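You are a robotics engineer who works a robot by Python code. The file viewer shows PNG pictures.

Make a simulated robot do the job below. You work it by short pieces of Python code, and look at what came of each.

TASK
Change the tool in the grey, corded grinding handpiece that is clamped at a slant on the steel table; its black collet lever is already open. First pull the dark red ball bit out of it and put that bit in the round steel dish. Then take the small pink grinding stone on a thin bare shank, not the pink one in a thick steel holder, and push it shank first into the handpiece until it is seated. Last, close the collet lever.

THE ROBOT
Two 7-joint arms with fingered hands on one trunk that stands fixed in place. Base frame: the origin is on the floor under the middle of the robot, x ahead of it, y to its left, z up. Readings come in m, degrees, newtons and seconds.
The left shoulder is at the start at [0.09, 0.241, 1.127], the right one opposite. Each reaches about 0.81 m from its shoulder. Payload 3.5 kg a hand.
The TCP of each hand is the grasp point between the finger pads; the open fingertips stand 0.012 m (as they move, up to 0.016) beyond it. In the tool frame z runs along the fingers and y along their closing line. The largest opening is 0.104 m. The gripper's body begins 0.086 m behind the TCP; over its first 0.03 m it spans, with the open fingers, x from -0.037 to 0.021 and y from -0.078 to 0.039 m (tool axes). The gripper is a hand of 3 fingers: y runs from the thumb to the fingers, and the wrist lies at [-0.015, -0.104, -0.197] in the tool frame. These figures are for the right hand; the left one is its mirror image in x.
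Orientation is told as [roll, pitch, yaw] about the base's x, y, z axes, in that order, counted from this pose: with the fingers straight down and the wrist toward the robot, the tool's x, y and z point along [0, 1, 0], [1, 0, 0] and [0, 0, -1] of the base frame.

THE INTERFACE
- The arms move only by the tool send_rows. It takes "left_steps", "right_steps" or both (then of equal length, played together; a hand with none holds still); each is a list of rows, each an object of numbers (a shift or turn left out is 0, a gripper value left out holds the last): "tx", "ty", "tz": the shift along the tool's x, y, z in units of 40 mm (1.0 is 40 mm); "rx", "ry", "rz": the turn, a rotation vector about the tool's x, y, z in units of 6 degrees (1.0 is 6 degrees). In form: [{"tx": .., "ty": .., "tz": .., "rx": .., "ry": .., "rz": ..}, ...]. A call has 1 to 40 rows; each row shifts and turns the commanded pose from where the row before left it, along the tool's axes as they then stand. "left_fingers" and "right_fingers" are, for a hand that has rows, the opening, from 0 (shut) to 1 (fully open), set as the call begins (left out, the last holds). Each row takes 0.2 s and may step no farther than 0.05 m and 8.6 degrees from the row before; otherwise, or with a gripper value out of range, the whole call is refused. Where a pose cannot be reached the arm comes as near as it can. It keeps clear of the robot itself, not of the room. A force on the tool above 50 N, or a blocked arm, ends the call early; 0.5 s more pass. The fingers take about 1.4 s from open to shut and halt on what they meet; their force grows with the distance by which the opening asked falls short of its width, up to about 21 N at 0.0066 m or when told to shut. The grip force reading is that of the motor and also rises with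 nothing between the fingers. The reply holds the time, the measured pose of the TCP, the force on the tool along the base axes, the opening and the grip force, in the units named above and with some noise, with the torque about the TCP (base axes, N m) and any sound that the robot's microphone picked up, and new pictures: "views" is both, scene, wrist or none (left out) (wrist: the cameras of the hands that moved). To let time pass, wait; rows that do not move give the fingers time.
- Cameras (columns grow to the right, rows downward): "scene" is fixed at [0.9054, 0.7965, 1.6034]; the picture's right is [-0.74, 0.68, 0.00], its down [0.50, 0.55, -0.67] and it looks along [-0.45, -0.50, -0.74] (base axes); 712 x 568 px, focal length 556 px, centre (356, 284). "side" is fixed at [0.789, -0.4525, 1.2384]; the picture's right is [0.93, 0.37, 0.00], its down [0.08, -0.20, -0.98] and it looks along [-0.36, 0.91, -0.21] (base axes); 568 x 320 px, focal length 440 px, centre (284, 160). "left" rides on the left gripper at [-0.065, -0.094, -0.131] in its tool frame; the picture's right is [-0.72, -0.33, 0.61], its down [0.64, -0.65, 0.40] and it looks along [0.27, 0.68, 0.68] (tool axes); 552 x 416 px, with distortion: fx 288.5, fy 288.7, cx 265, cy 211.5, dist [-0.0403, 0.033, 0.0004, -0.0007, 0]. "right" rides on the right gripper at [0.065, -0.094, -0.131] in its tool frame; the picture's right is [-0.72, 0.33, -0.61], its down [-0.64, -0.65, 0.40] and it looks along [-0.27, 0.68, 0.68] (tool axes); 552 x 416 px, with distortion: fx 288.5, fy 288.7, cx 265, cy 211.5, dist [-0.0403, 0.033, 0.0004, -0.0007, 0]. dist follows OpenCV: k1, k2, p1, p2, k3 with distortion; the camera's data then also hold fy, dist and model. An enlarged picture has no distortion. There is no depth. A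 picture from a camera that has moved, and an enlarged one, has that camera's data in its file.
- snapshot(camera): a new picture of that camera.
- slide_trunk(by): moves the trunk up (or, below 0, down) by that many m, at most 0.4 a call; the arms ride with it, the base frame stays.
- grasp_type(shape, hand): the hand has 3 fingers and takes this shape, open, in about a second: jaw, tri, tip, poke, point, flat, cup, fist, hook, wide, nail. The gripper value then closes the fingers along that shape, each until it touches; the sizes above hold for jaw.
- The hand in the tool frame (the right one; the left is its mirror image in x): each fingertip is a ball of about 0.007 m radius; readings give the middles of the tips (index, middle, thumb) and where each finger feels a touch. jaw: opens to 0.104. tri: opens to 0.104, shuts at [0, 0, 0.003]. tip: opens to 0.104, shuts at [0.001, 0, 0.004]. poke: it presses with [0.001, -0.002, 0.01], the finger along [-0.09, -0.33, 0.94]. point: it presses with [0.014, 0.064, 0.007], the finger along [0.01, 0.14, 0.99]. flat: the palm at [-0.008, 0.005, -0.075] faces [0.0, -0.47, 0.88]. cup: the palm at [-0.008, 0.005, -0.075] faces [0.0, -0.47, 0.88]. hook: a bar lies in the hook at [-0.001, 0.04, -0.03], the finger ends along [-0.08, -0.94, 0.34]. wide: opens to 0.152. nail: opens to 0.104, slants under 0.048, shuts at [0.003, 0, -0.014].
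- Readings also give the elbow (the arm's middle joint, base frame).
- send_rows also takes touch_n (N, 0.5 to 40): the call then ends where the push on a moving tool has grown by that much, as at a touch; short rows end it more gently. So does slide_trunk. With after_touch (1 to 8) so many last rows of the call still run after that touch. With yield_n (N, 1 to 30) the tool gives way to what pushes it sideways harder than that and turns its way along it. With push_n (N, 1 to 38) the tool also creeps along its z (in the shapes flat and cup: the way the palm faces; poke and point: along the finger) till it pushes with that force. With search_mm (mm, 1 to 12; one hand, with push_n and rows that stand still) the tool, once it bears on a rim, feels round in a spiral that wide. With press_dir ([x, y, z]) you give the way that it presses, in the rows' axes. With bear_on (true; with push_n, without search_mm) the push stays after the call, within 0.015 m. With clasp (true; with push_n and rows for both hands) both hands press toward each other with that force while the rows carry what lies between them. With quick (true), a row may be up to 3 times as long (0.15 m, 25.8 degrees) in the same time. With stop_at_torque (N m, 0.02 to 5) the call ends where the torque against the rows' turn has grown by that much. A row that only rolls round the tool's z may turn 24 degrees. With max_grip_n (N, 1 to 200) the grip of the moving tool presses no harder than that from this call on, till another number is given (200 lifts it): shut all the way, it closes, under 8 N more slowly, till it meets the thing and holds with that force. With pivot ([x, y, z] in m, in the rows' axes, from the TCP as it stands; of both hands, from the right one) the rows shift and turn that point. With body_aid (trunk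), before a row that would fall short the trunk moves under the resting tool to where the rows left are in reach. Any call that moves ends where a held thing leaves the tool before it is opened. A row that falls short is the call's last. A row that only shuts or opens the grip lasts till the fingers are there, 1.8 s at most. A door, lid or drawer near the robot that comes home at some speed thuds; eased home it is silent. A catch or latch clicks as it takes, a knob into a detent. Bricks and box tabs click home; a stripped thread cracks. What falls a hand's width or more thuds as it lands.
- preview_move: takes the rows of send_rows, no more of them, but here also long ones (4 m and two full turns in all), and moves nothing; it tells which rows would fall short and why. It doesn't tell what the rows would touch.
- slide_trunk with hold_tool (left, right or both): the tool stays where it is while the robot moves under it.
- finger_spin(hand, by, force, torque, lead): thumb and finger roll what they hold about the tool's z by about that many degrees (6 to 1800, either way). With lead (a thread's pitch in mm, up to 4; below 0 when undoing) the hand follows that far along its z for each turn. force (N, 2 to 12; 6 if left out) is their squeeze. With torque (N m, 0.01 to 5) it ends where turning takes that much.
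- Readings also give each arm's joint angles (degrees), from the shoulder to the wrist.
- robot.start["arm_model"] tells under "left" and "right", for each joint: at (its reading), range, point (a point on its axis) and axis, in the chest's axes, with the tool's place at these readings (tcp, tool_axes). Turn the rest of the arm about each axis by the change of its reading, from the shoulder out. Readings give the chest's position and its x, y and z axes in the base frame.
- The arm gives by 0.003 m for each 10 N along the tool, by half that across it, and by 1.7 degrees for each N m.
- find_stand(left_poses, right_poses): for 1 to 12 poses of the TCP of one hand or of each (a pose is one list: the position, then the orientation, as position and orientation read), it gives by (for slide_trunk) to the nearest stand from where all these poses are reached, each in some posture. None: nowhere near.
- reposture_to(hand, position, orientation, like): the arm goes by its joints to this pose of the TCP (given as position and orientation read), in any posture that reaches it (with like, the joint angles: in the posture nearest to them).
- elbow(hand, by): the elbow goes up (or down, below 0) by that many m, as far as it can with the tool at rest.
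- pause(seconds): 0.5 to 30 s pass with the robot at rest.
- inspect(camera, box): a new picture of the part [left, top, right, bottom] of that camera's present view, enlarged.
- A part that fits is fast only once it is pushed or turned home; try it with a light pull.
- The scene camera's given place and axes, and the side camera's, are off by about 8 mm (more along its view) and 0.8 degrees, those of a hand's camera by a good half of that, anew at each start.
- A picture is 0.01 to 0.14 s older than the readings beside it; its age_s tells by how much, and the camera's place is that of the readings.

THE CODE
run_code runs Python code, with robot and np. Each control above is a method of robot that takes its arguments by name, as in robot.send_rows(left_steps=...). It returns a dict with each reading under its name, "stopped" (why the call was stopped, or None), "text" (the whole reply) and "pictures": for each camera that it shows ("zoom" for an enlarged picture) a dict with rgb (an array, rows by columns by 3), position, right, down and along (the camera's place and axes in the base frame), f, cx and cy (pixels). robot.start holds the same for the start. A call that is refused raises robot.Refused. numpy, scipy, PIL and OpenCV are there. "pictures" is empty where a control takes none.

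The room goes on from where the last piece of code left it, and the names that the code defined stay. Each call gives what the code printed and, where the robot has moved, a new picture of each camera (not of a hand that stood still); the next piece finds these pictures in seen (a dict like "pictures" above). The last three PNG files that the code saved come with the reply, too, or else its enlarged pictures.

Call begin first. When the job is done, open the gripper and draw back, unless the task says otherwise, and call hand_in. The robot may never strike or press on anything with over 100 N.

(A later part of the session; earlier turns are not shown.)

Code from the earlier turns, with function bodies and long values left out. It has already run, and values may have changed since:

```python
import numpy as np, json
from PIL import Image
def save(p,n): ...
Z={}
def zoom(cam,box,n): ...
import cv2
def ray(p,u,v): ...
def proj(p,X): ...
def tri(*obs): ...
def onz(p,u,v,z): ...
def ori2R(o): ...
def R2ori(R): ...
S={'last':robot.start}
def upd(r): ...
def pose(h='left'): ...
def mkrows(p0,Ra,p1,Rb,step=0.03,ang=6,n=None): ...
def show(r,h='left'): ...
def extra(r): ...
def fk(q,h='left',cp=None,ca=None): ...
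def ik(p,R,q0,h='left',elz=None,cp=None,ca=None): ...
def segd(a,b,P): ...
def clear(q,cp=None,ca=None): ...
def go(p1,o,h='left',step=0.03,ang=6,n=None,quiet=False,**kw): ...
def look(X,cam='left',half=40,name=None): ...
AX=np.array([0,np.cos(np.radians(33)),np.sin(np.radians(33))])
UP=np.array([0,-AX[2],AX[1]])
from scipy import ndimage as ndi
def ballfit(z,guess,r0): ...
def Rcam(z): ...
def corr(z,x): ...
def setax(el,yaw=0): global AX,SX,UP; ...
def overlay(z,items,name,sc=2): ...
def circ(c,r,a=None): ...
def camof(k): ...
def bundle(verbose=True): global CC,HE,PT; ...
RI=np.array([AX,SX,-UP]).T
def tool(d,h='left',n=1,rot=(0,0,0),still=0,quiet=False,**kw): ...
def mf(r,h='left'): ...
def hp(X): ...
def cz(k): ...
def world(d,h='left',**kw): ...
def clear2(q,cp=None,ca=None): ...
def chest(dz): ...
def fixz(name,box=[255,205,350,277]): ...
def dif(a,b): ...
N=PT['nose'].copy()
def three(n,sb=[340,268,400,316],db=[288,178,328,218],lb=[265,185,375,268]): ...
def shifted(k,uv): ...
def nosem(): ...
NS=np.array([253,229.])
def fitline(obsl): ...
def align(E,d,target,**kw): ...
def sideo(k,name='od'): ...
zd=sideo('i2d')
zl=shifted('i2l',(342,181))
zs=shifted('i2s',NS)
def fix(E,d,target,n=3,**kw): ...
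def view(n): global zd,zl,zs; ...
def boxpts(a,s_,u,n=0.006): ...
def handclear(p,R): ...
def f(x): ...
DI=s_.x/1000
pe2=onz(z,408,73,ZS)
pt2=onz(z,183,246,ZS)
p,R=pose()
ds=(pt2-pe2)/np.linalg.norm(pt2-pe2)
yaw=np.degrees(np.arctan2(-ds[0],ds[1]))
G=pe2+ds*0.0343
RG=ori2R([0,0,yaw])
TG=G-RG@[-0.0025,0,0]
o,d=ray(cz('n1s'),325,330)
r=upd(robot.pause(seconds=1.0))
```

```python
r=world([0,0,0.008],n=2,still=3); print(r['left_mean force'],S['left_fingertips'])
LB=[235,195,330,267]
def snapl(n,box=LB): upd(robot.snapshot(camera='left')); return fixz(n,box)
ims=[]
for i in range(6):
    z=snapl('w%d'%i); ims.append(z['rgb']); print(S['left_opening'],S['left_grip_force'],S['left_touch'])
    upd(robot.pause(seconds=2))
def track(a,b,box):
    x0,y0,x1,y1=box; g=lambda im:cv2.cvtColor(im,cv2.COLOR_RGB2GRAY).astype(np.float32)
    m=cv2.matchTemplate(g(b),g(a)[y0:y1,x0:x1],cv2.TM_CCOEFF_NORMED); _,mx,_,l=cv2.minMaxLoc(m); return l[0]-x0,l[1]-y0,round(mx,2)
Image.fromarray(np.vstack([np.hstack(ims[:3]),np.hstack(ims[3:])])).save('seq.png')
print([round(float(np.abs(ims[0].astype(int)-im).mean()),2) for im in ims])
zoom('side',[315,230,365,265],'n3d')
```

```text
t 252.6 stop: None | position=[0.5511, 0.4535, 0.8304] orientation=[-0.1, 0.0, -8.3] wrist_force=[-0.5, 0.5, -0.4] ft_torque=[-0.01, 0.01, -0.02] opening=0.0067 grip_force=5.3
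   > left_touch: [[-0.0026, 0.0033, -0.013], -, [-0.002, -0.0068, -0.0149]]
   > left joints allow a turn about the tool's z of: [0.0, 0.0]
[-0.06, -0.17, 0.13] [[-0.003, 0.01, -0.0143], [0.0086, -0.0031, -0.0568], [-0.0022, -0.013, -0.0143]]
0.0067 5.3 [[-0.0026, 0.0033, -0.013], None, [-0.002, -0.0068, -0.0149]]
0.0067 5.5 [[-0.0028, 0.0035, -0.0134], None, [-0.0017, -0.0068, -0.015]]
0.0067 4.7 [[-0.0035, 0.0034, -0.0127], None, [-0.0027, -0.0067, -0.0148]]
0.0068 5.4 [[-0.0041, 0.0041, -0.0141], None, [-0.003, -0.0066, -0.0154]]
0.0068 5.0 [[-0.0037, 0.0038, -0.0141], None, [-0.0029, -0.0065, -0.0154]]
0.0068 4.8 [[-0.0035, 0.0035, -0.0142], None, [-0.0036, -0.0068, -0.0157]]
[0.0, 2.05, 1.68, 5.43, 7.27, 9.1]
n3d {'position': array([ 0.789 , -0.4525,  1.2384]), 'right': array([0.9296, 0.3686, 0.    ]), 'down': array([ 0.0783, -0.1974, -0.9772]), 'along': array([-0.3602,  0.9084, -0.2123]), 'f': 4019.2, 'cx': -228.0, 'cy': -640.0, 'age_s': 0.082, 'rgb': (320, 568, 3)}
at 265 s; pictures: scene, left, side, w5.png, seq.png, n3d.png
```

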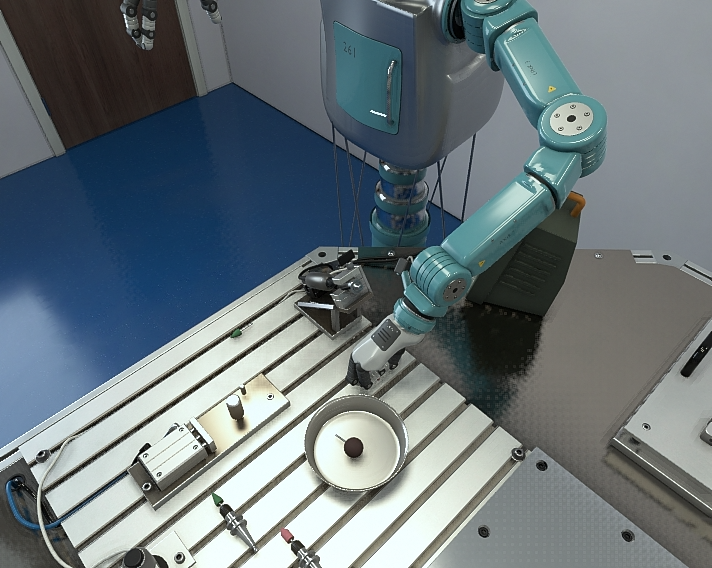

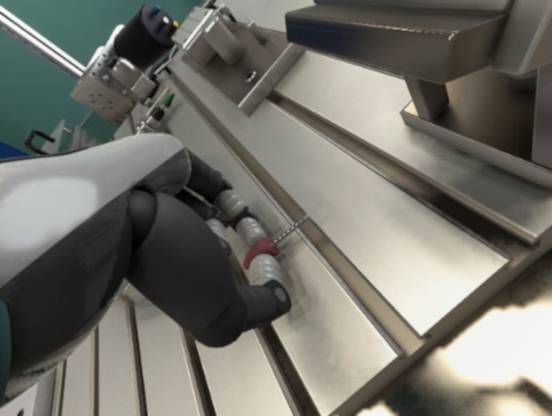

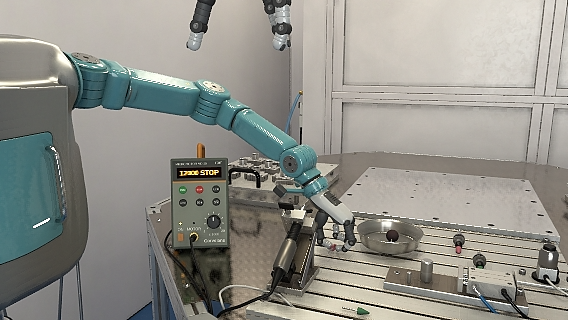

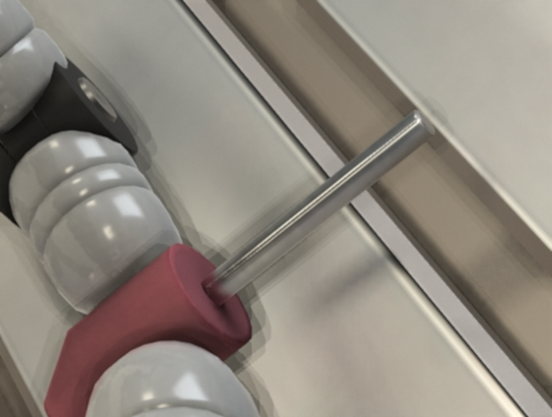

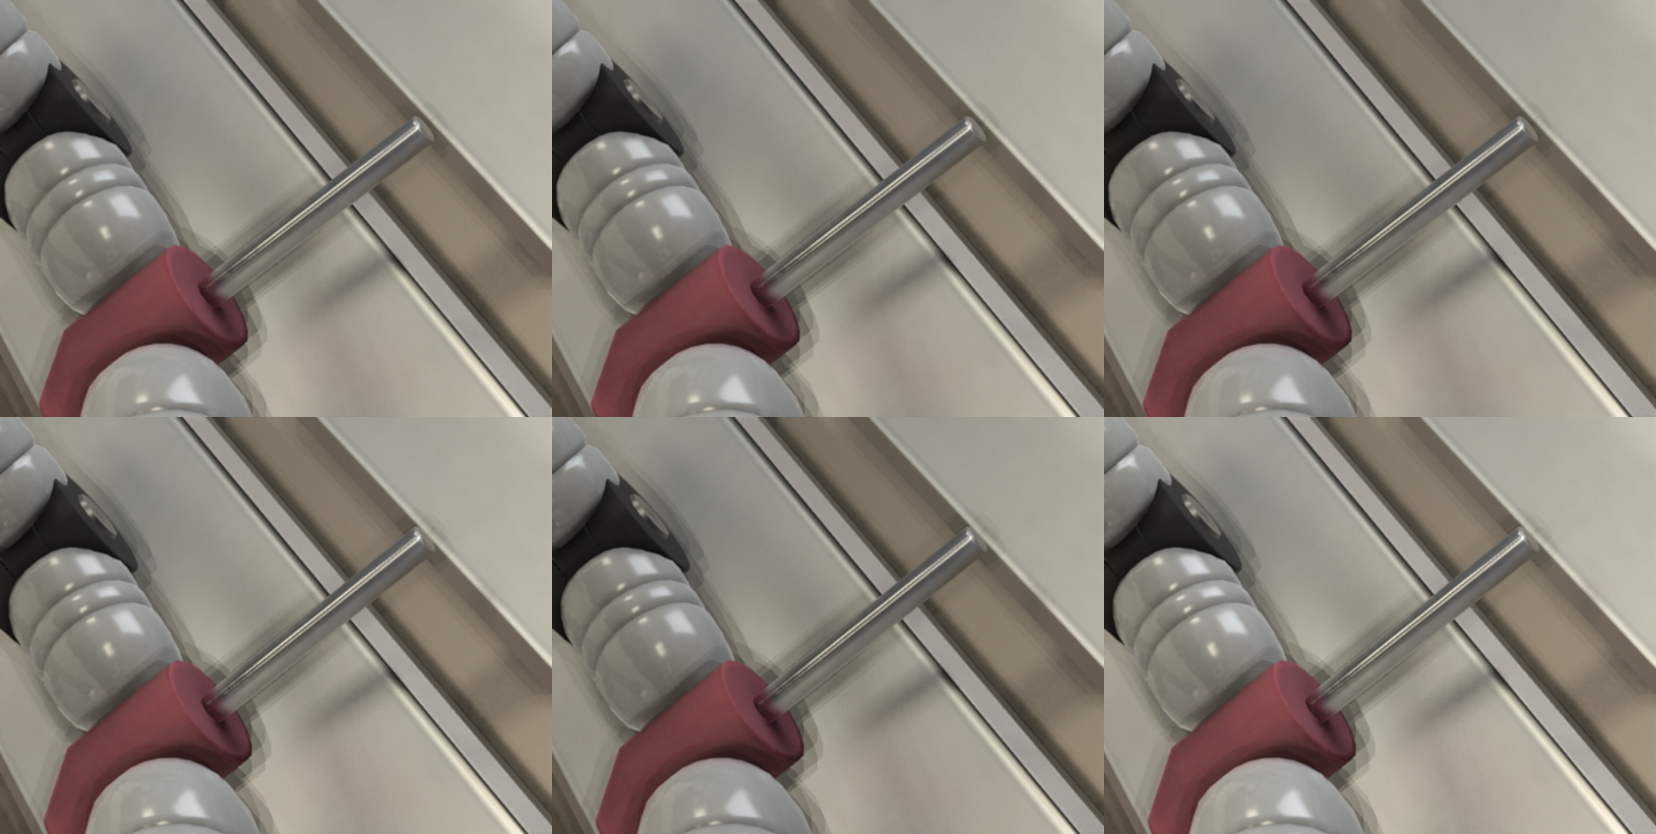

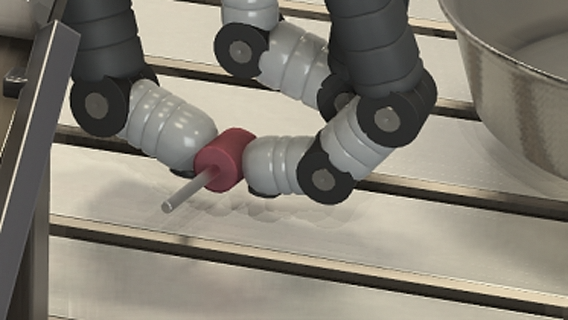

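```python
go([0.545,0.465,0.90],[0,0,-8],step=0.008)
go([0.53,0.47,0.98],[10,0,-5],step=0.012,ang=3)
EL=np.array([-0.037,-0.0015,-0.013])
go(N+AX*0.035+UP*0.003-RI@EL,RI,step=0.012,ang=3)
go(N+AX*0.015-RI@EL,RI,step=0.006)
upd(robot.pause(seconds=0.7))
def view(n,lb=[240,185,335,257]):
    global zl,zd,zs
    three(n,lb=lb); zl=cz(n+'l'); overlay(zl,nosem(),'ol'); zd=sideo(n+'d'); zs=shifted(n+'s',NS); overlay(zs,nosem()[2:],'os',1)
view('j0',lb=[240,170,355,257])
```

```text
t 266.8 stop: None | position=[0.5431, 0.4641, 0.9008] orientation=[-0.1, 0.0, -8.3] wrist_force=[-0.3, -0.1, -0.4] ft_torque=[0.01, -0.01, 0.04] opening=0.0068 grip_force=5.5
   elbow [0.1775, 0.5217, 1.183] q [80.3, 72.6, -90.4, 83.7, 83.5, -36.6, 5.3] clr 0.119
t 268.7 stop: None | position=[0.5309, 0.4703, 0.9791] orientation=[10.2, -0.2, -5.0] wrist_force=[-0.6, -0.6, -0.2] ft_torque=[0.0, -0.01, 0.01] opening=0.0068 grip_force=5.6
   elbow [0.1543, 0.5272, 1.1991] q [87.9, 77.7, -86.3, 98.1, 65.4, -52.7, 20.5] clr 0.144
t 270.6 stop: None | position=[0.5059, 0.4385, 0.9882] orientation=[32.7, 0.1, 0.1] wrist_force=[0.6, -0.2, 0.3] ft_torque=[-0.01, 0.0, -0.01] opening=0.0068 grip_force=5.4
   elbow [0.1837, 0.5162, 1.1977] q [89.1, 71.6, -91.2, 115.8, 35.9, -78.5, 41.5] clr 0.143
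t 271.8 stop: None | position=[0.5025, 0.4237, 0.9743] orientation=[32.7, 0.2, 0.1] wrist_force=[0.1, -0.2, -0.2] ft_torque=[-0.03, 0.01, 0.0] opening=0.0068 grip_force=4.8
   elbow [0.1919, 0.512, 1.1922] q [87.3, 69.7, -91.8, 116.7, 34.0, -79.7, 44.5] clr 0.137
j0s shift [1.4 2.8]
at 273 s; pictures: scene, left, side, ol.png, od.png, os.png
```

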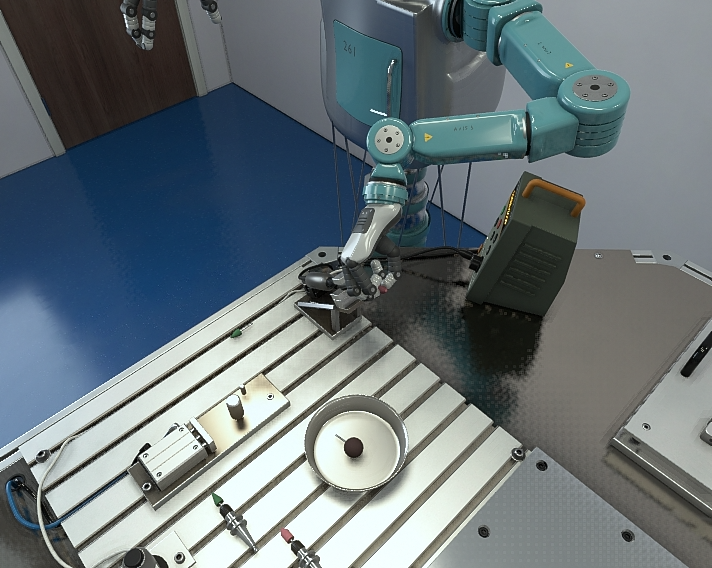

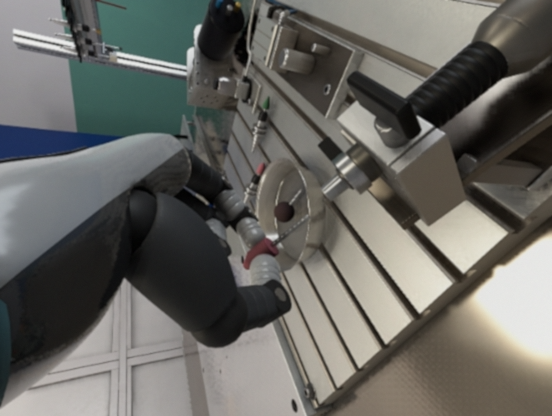

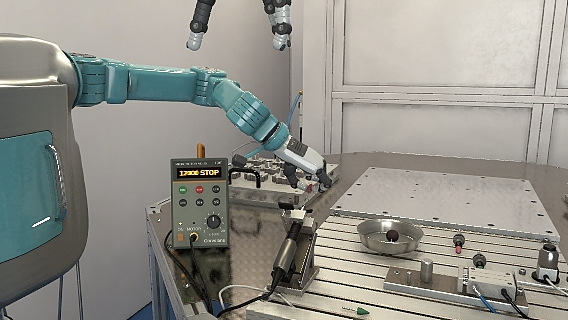

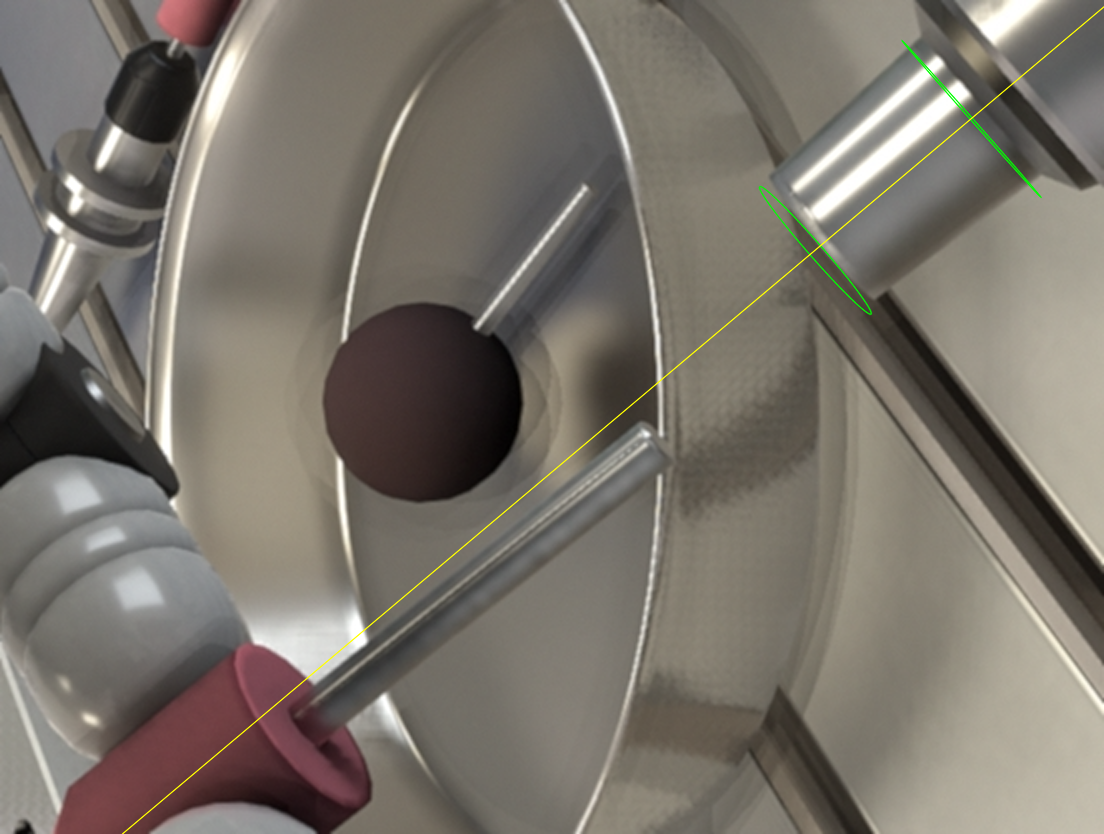

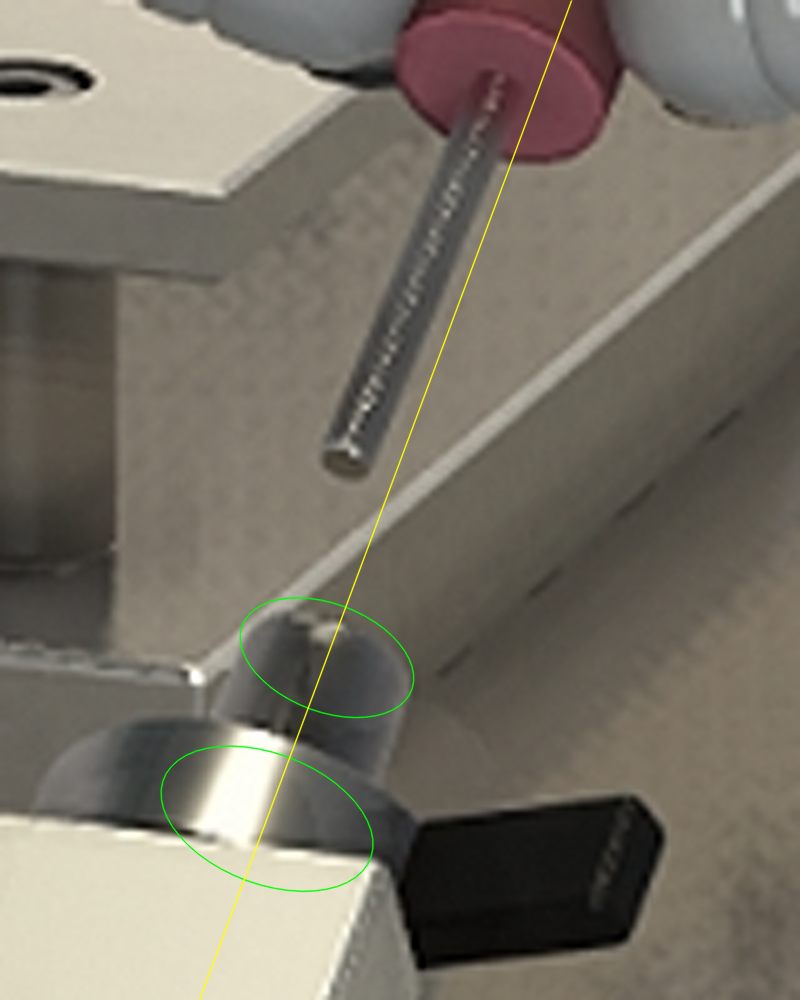

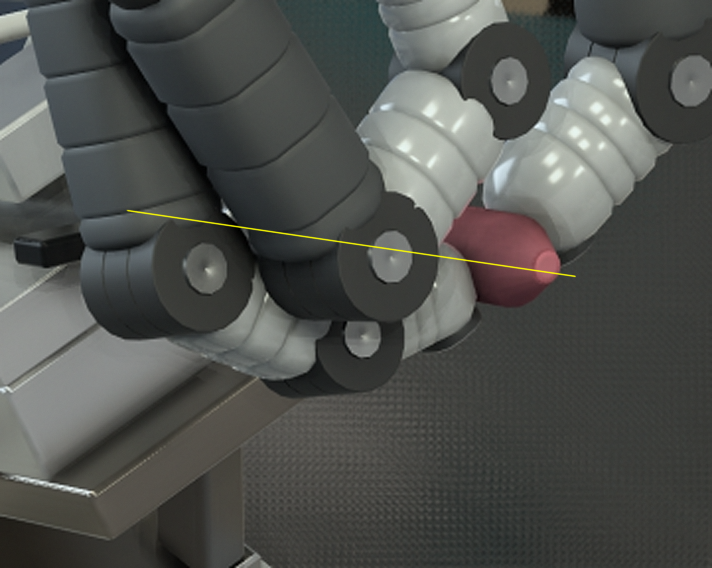

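```python
ND=proj(cz('j0d'),N)+[0.9,2.1]
def sideo(k,name='od'):
    zd=dict(cz(k)); zd['cx']+=0.9; zd['cy']+=2.1; zz=dict(zd); zz['rgb']=zd['rgb'][90:290,190:350]; zz['cx']-=190; zz['cy']-=90; overlay(zz,nosem(),name,5); return zd
def meas(n,nose,el,bl,ed,bd,ts):
    zl=shifted(n+'l',np.array(nose)/2); zd=shifted(n+'d',ND); zs=shifted(n+'s',NS); sd=lambda a:np.array(a)/5+[190,90]
    ob=[(zl,0,*np.array(el)/2),(zl,'b',*np.array(bl)/2),(zd,'b',*sd(bd))]
    if ed is not None: ob.append((zd,0,*sd(ed)))
    if ts is not None: ob.append((zs,'t',*ts))
    return fitline(ob)
E,d=meas('j0',(823.5,239),(656,443),(312,727),(345,462),(505,86),(546,267))
p,R=pose(); print('in tool',R.T@(E-p))
fix(E,d,N+AX*0.004,n=5); upd(robot.pause(seconds=0.5)); view('j1')
```

```text
j0l shift [ 4.1 -5.5]
j0d shift [0.9 2.1]
j0s shift [1.4 2.8]
end mm [14.24 -3.26 -0.74] tilt [1.86 0.21] len [0.0268 0.021 ] res [ 1.5  0.5 -0.4 -1.8 -0.5 -0.3  0.7 -0.9  1.   0.3  0.2 -1.6  0.3  0. ]
in tool [-0.0376 -0.0027 -0.0129]
t 274.2 stop: None | position=[0.5058, 0.4137, 0.9698] orientation=[32.4, -0.8, 1.6] wrist_force=[0.4, -0.4, 0.5] ft_torque=[0.02, 0.0, 0.02] opening=0.0068 grip_force=5.4
wanted [0.5046 0.415  0.9693] [ 0.1353  0.1606 -0.4189]
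j1s shift [1.4 2.8]
at 275 s; pictures: scene, left, side, ol.png, od.png, os.png
```

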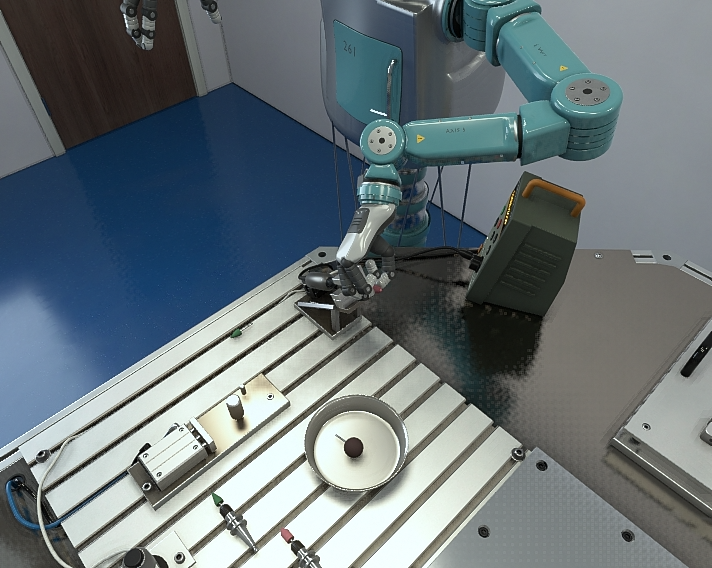

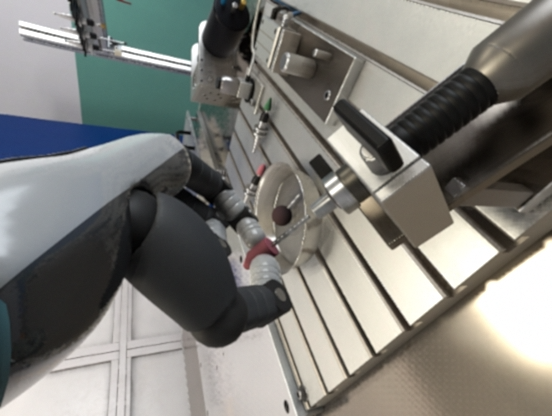

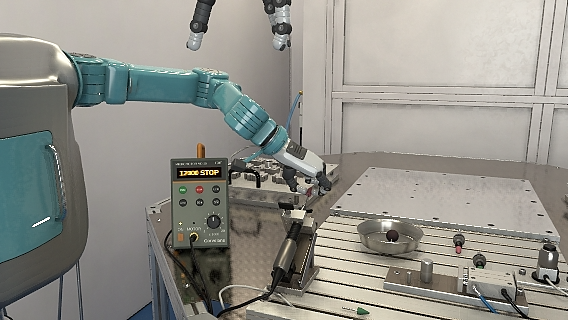

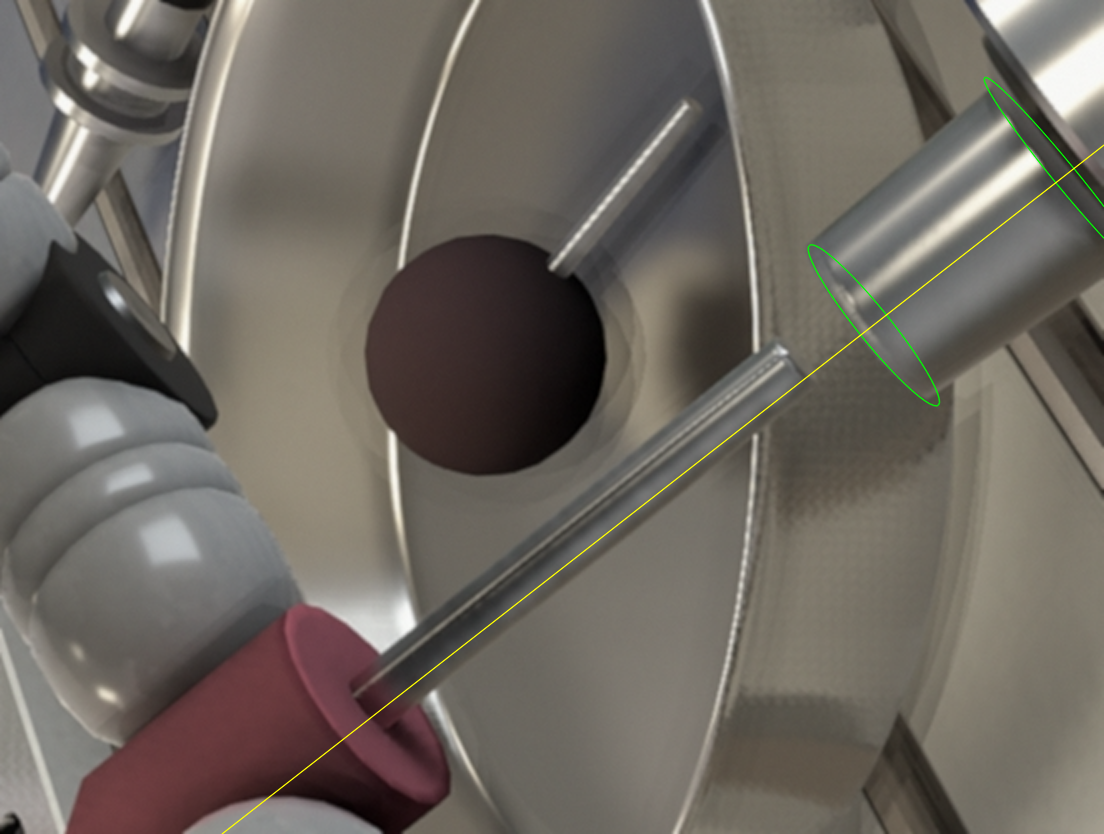

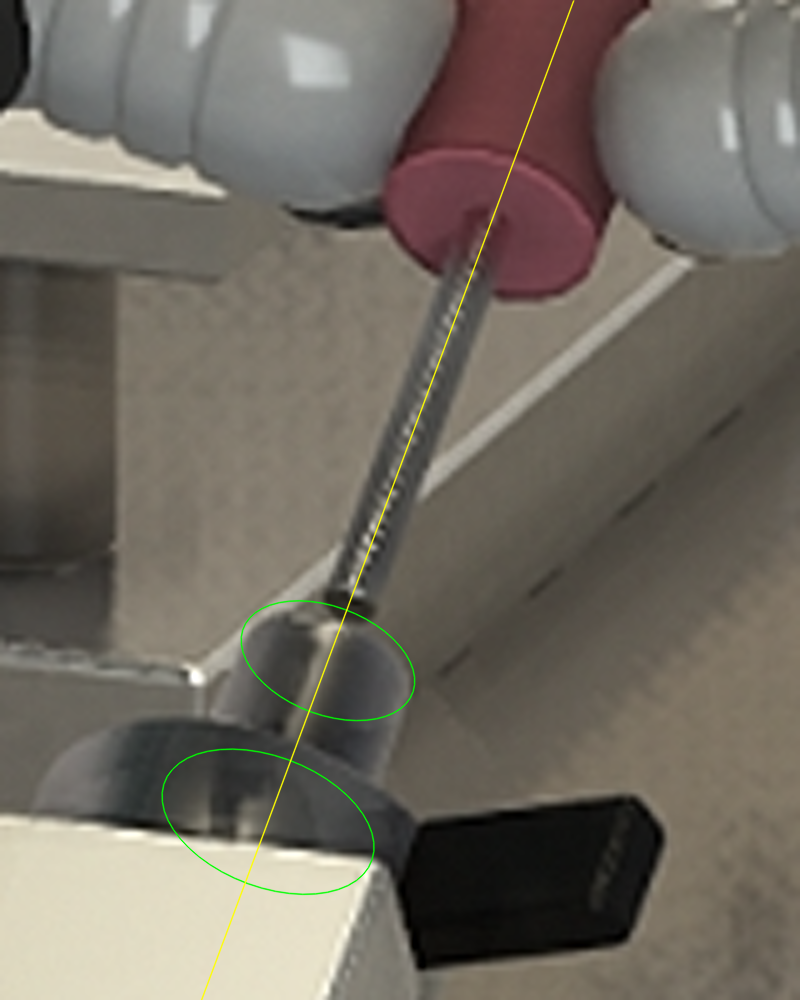

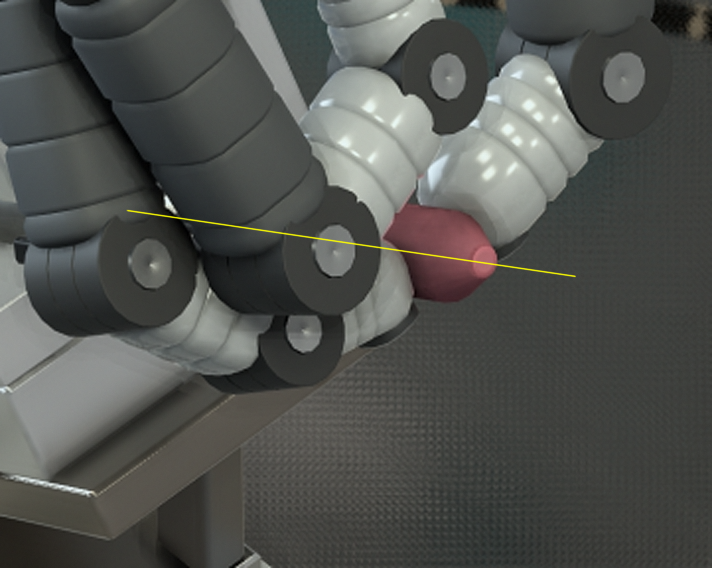

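```python
E,d=meas('j1',(872,324),(793,361),(375,708),(350,603),(497,224),(484,262))
e=hp(E); mv=AX*(0.0016-e[0])-SX*e[1]-UP*e[2]; print(mv)
r=world(mv,n=3,still=4); view('j2')
```

```text
j1l shift [-1.  -0.4]
j1d shift [0.9 2.1]
j1s shift [1.4 2.8]
end mm [3.76 0.38 0.57] tilt [-0.19 -0.4 ] len [0.0268 0.0212] res [ 1.4  0.5 -0.4 -1.6 -0.9 -0.5  0.8 -0.8  0.7  0.5  0.2 -1.2 -0.  -0.1]
[-0.0004 -0.0015 -0.0016]
t 276.2 stop: None | position=[0.5055, 0.4137, 0.9689] orientation=[32.4, -0.8, 1.6] wrist_force=[0.2, 0.3, 0.7] ft_torque=[0.01, 0.0, 0.0] opening=0.0068 grip_force=5.1
   > left_touch: [[-0.0045, 0.0041, -0.0133], -, [-0.003, -0.0075, -0.0142]]
   > left joints allow a turn about the tool's z of: [210.0, -50.0]
j2s shift [1.4 2.8]
at 276 s; pictures: scene, side, ol.png, od.png, os.png
```

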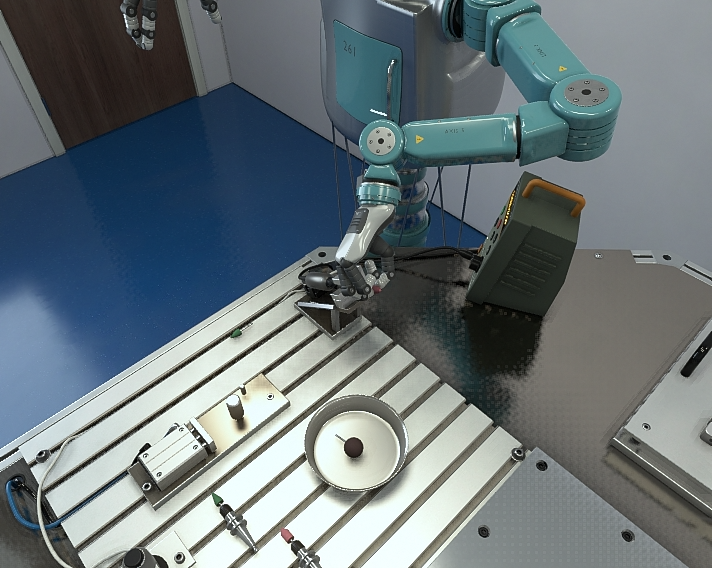

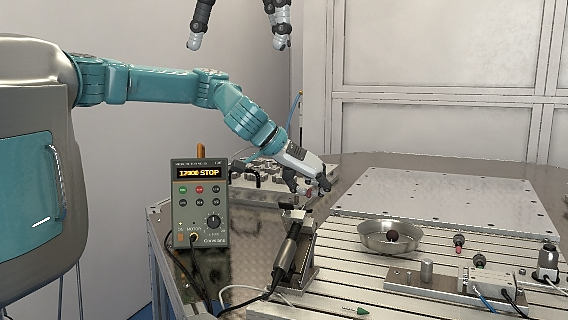

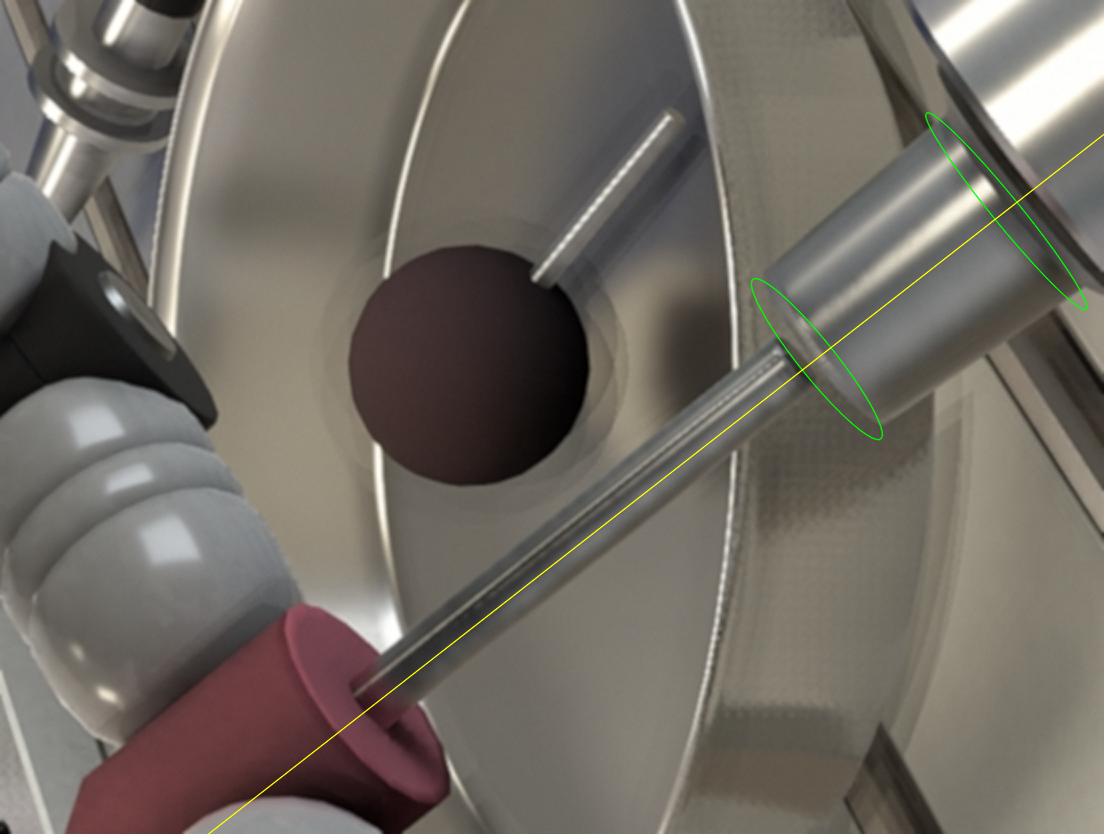

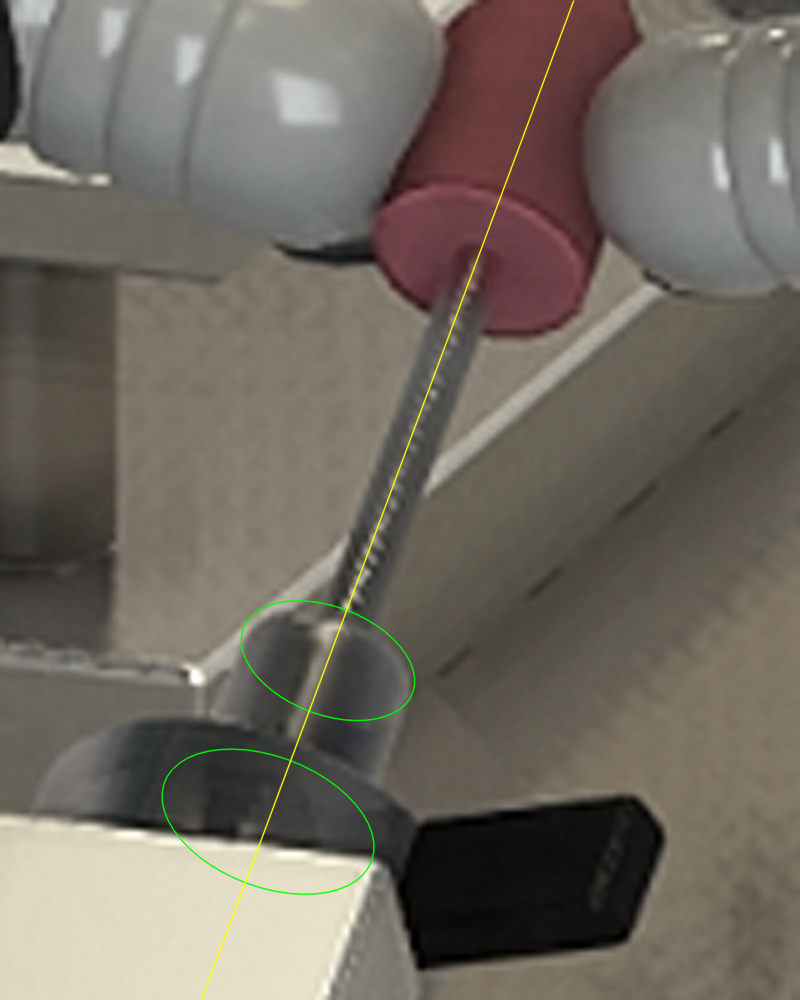

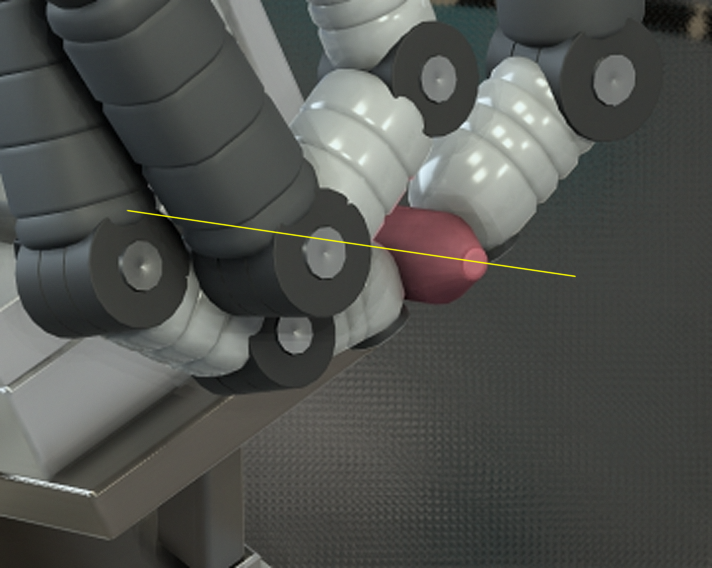

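```python
def rect(z,s0=-0.012,s1=0.012,w=0.008,res=0.00003):
    v=N-z['position']; v/=np.linalg.norm(v); n=np.cross(v,AX); n/=np.linalg.norm(n)
    if n@SX<0: n=-n
    ss=np.arange(s0,s1,res); ww=np.arange(-w,w,res); X=N+ss[None,:,None]*AX+ww[:,None,None]*n
    D=X-z['position']; c=D@Rcam(z); u=z['cx']+z['f']*c[...,0]/c[...,2]-0.5; vv=z['cy']+z['f']*c[...,1]/c[...,2]-0.5
    im=cv2.remap(z['rgb'],u.astype(np.float32),vv.astype(np.float32),cv2.INTER_CUBIC)
    return im,ss,ww,np.array([n@SX,n@UP])
def edges(im,ss,ww,sr,r0,tol=0.0009):
    m=(ss>sr[0])&(ss<sr[1]); g=np.linalg.norm(ndi.gaussian_filter1d(im[:,m].astype(float),3,axis=0,order=1),axis=2)
    out=[]
    for sg in(-1,1):
        k=np.abs(ww-sg*r0)<tol; out.append(np.median(ww[k][g[k].argmax(0)]))
    return np.array(out)*1000
def rview(n,name='rc'):
    outs=[]
    for z in (cz(n+'l'),shifted(n+'d',ND)):
        im,ss,ww,nn=rect(z); en=edges(im,ss,ww,(-0.005,-0.002),0.0049); es=edges(im,ss,ww,(0.006,0.011),0.0015,0.0011)
        print(nn.round(2),'nose',en.round(2),en.mean().round(2),'shank',es.round(2),es.mean().round(2),'off',(es.mean()-en.mean()).round(2))
        im=im.copy()
        for e,sr in((en,(-0.007,0)),(es,(0.003,0.012))):
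            for a in e:
                y=int(round((a/1000-ww[0])/0.00003)); x0,x1=[int((t-ss[0])/0.00003) for t in sr]; im[y,x0:x1:6]=(0,255,0); im[y,x0+1:x1:6]=(0,255,0)
        outs.append(im)
    Image.fromarray(np.vstack(outs)).save(name+'.png')
rview('j2'); rview('j1','rc1')
```

```text
j2d shift [0.9 2.1]
[0.78 0.62] nose [-4.43  4.83] 0.2 shank [-1.07  0.64] -0.21 off -0.41
[ 0.92 -0.38] nose [-5.45  4.72] -0.36 shank [-1.16  0.46] -0.35 off 0.02
j1d shift [0.9 2.1]
[0.79 0.62] nose [-4.34  4.93] 0.3 shank [-0.71  1.03] 0.16 off -0.14
[ 0.92 -0.38] nose [-5.6   4.72] -0.44 shank [-0.5   0.46] -0.02 off 0.42
at 276 s; pictures: rc.png, rc1.png
```

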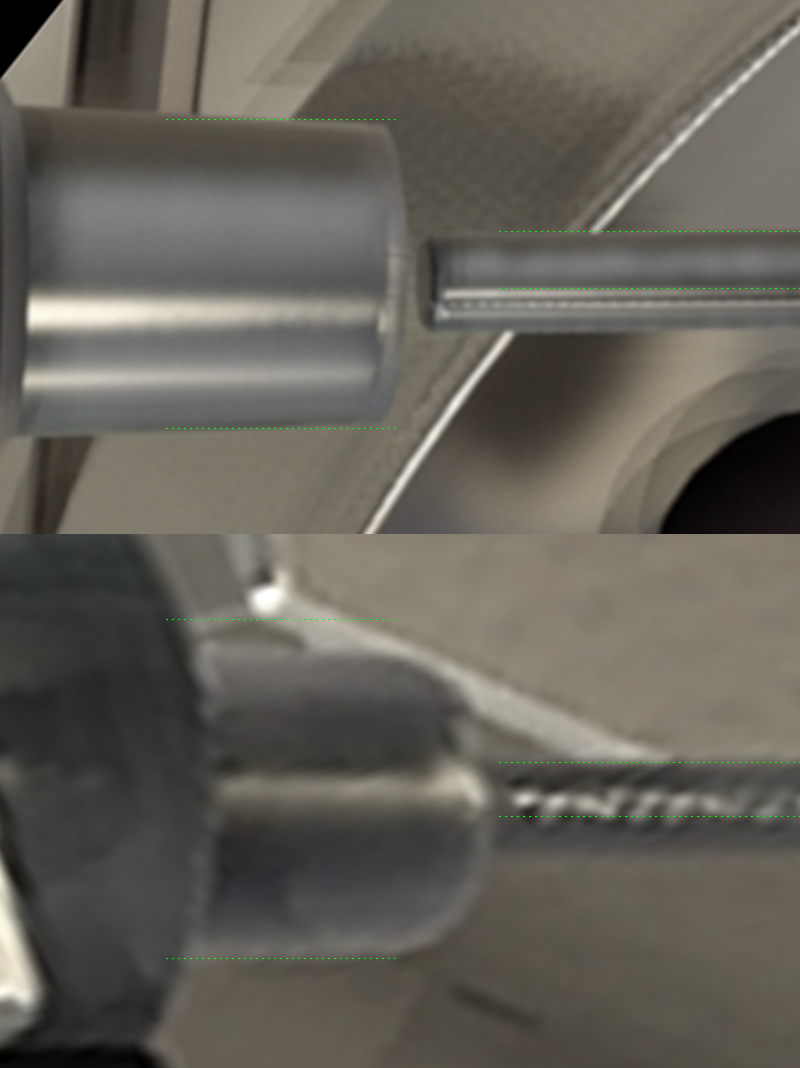

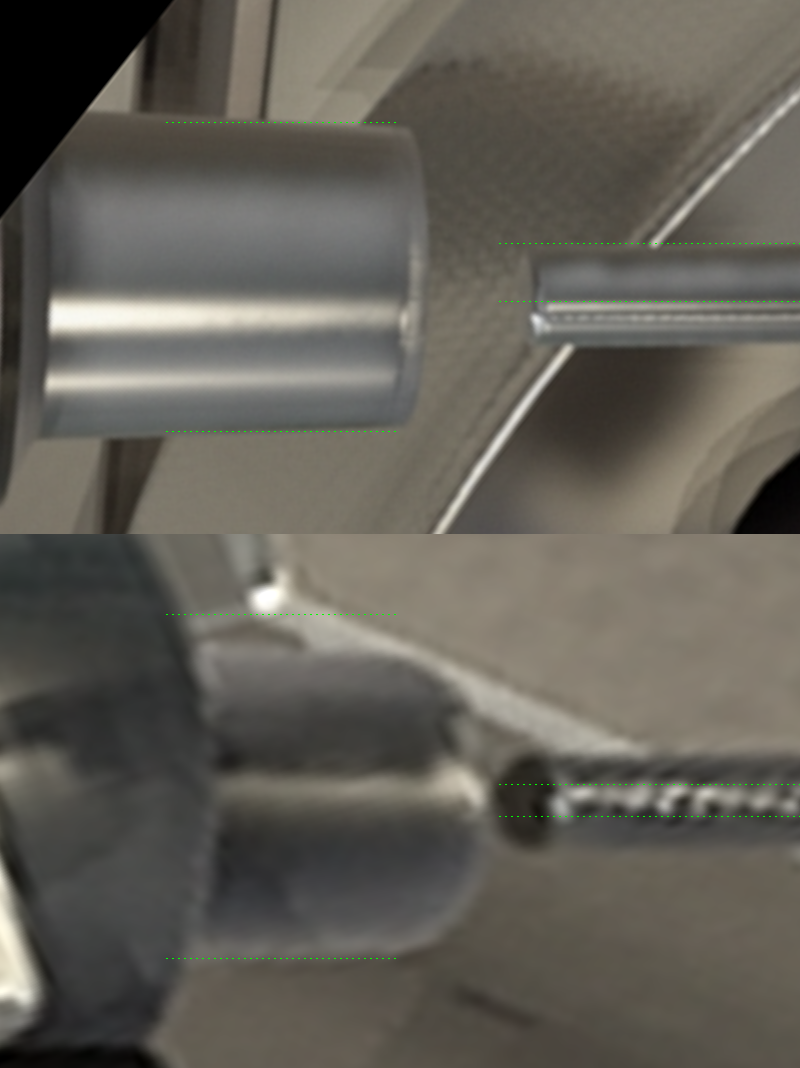

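```python
r=world(-SX*0.0002-UP*0.00025-AX*0.0004,still=3,quiet=True); print(mf(r).round(2))
for i in range(6):
    r=tool([-0.0006,0,0],still=4,quiet=True); F=mf(r)
    print(r['stopped'],(hp(S['left_position'])*1000).round(1),F.round(2),S['left_opening'])
    if F[0]>0.6 or np.linalg.norm(F)>1.2: break
three('j3',lb=[240,185,335,257]); rview('j3'); overlay(cz('j3l'),nosem(),'ol'); save(Z['j3d'],'od.png')
```

```text
[-0.23  0.3  -0.16]
None [ 38.4   3.1 -14.5] [ 0.03 -0.06 -0.33] 0.0068
None [ 38.4   3.1 -14.5] [-0.15 -0.12  0.24] 0.0068
None [ 37.7   2.  -14. ] [2.63 0.06 0.43] 0.0068
j3d shift [0.9 2.1]
[0.78 0.62] nose [-4.83  5.68] 0.42 shank [-0.83  1.27] 0.22 off -0.2
[ 0.92 -0.38] nose [-5.39  4.75] -0.32 shank [-1.16  0.49] -0.33 off -0.02
at 280 s; pictures: scene, side, rc.png, ol.png, od.png
```

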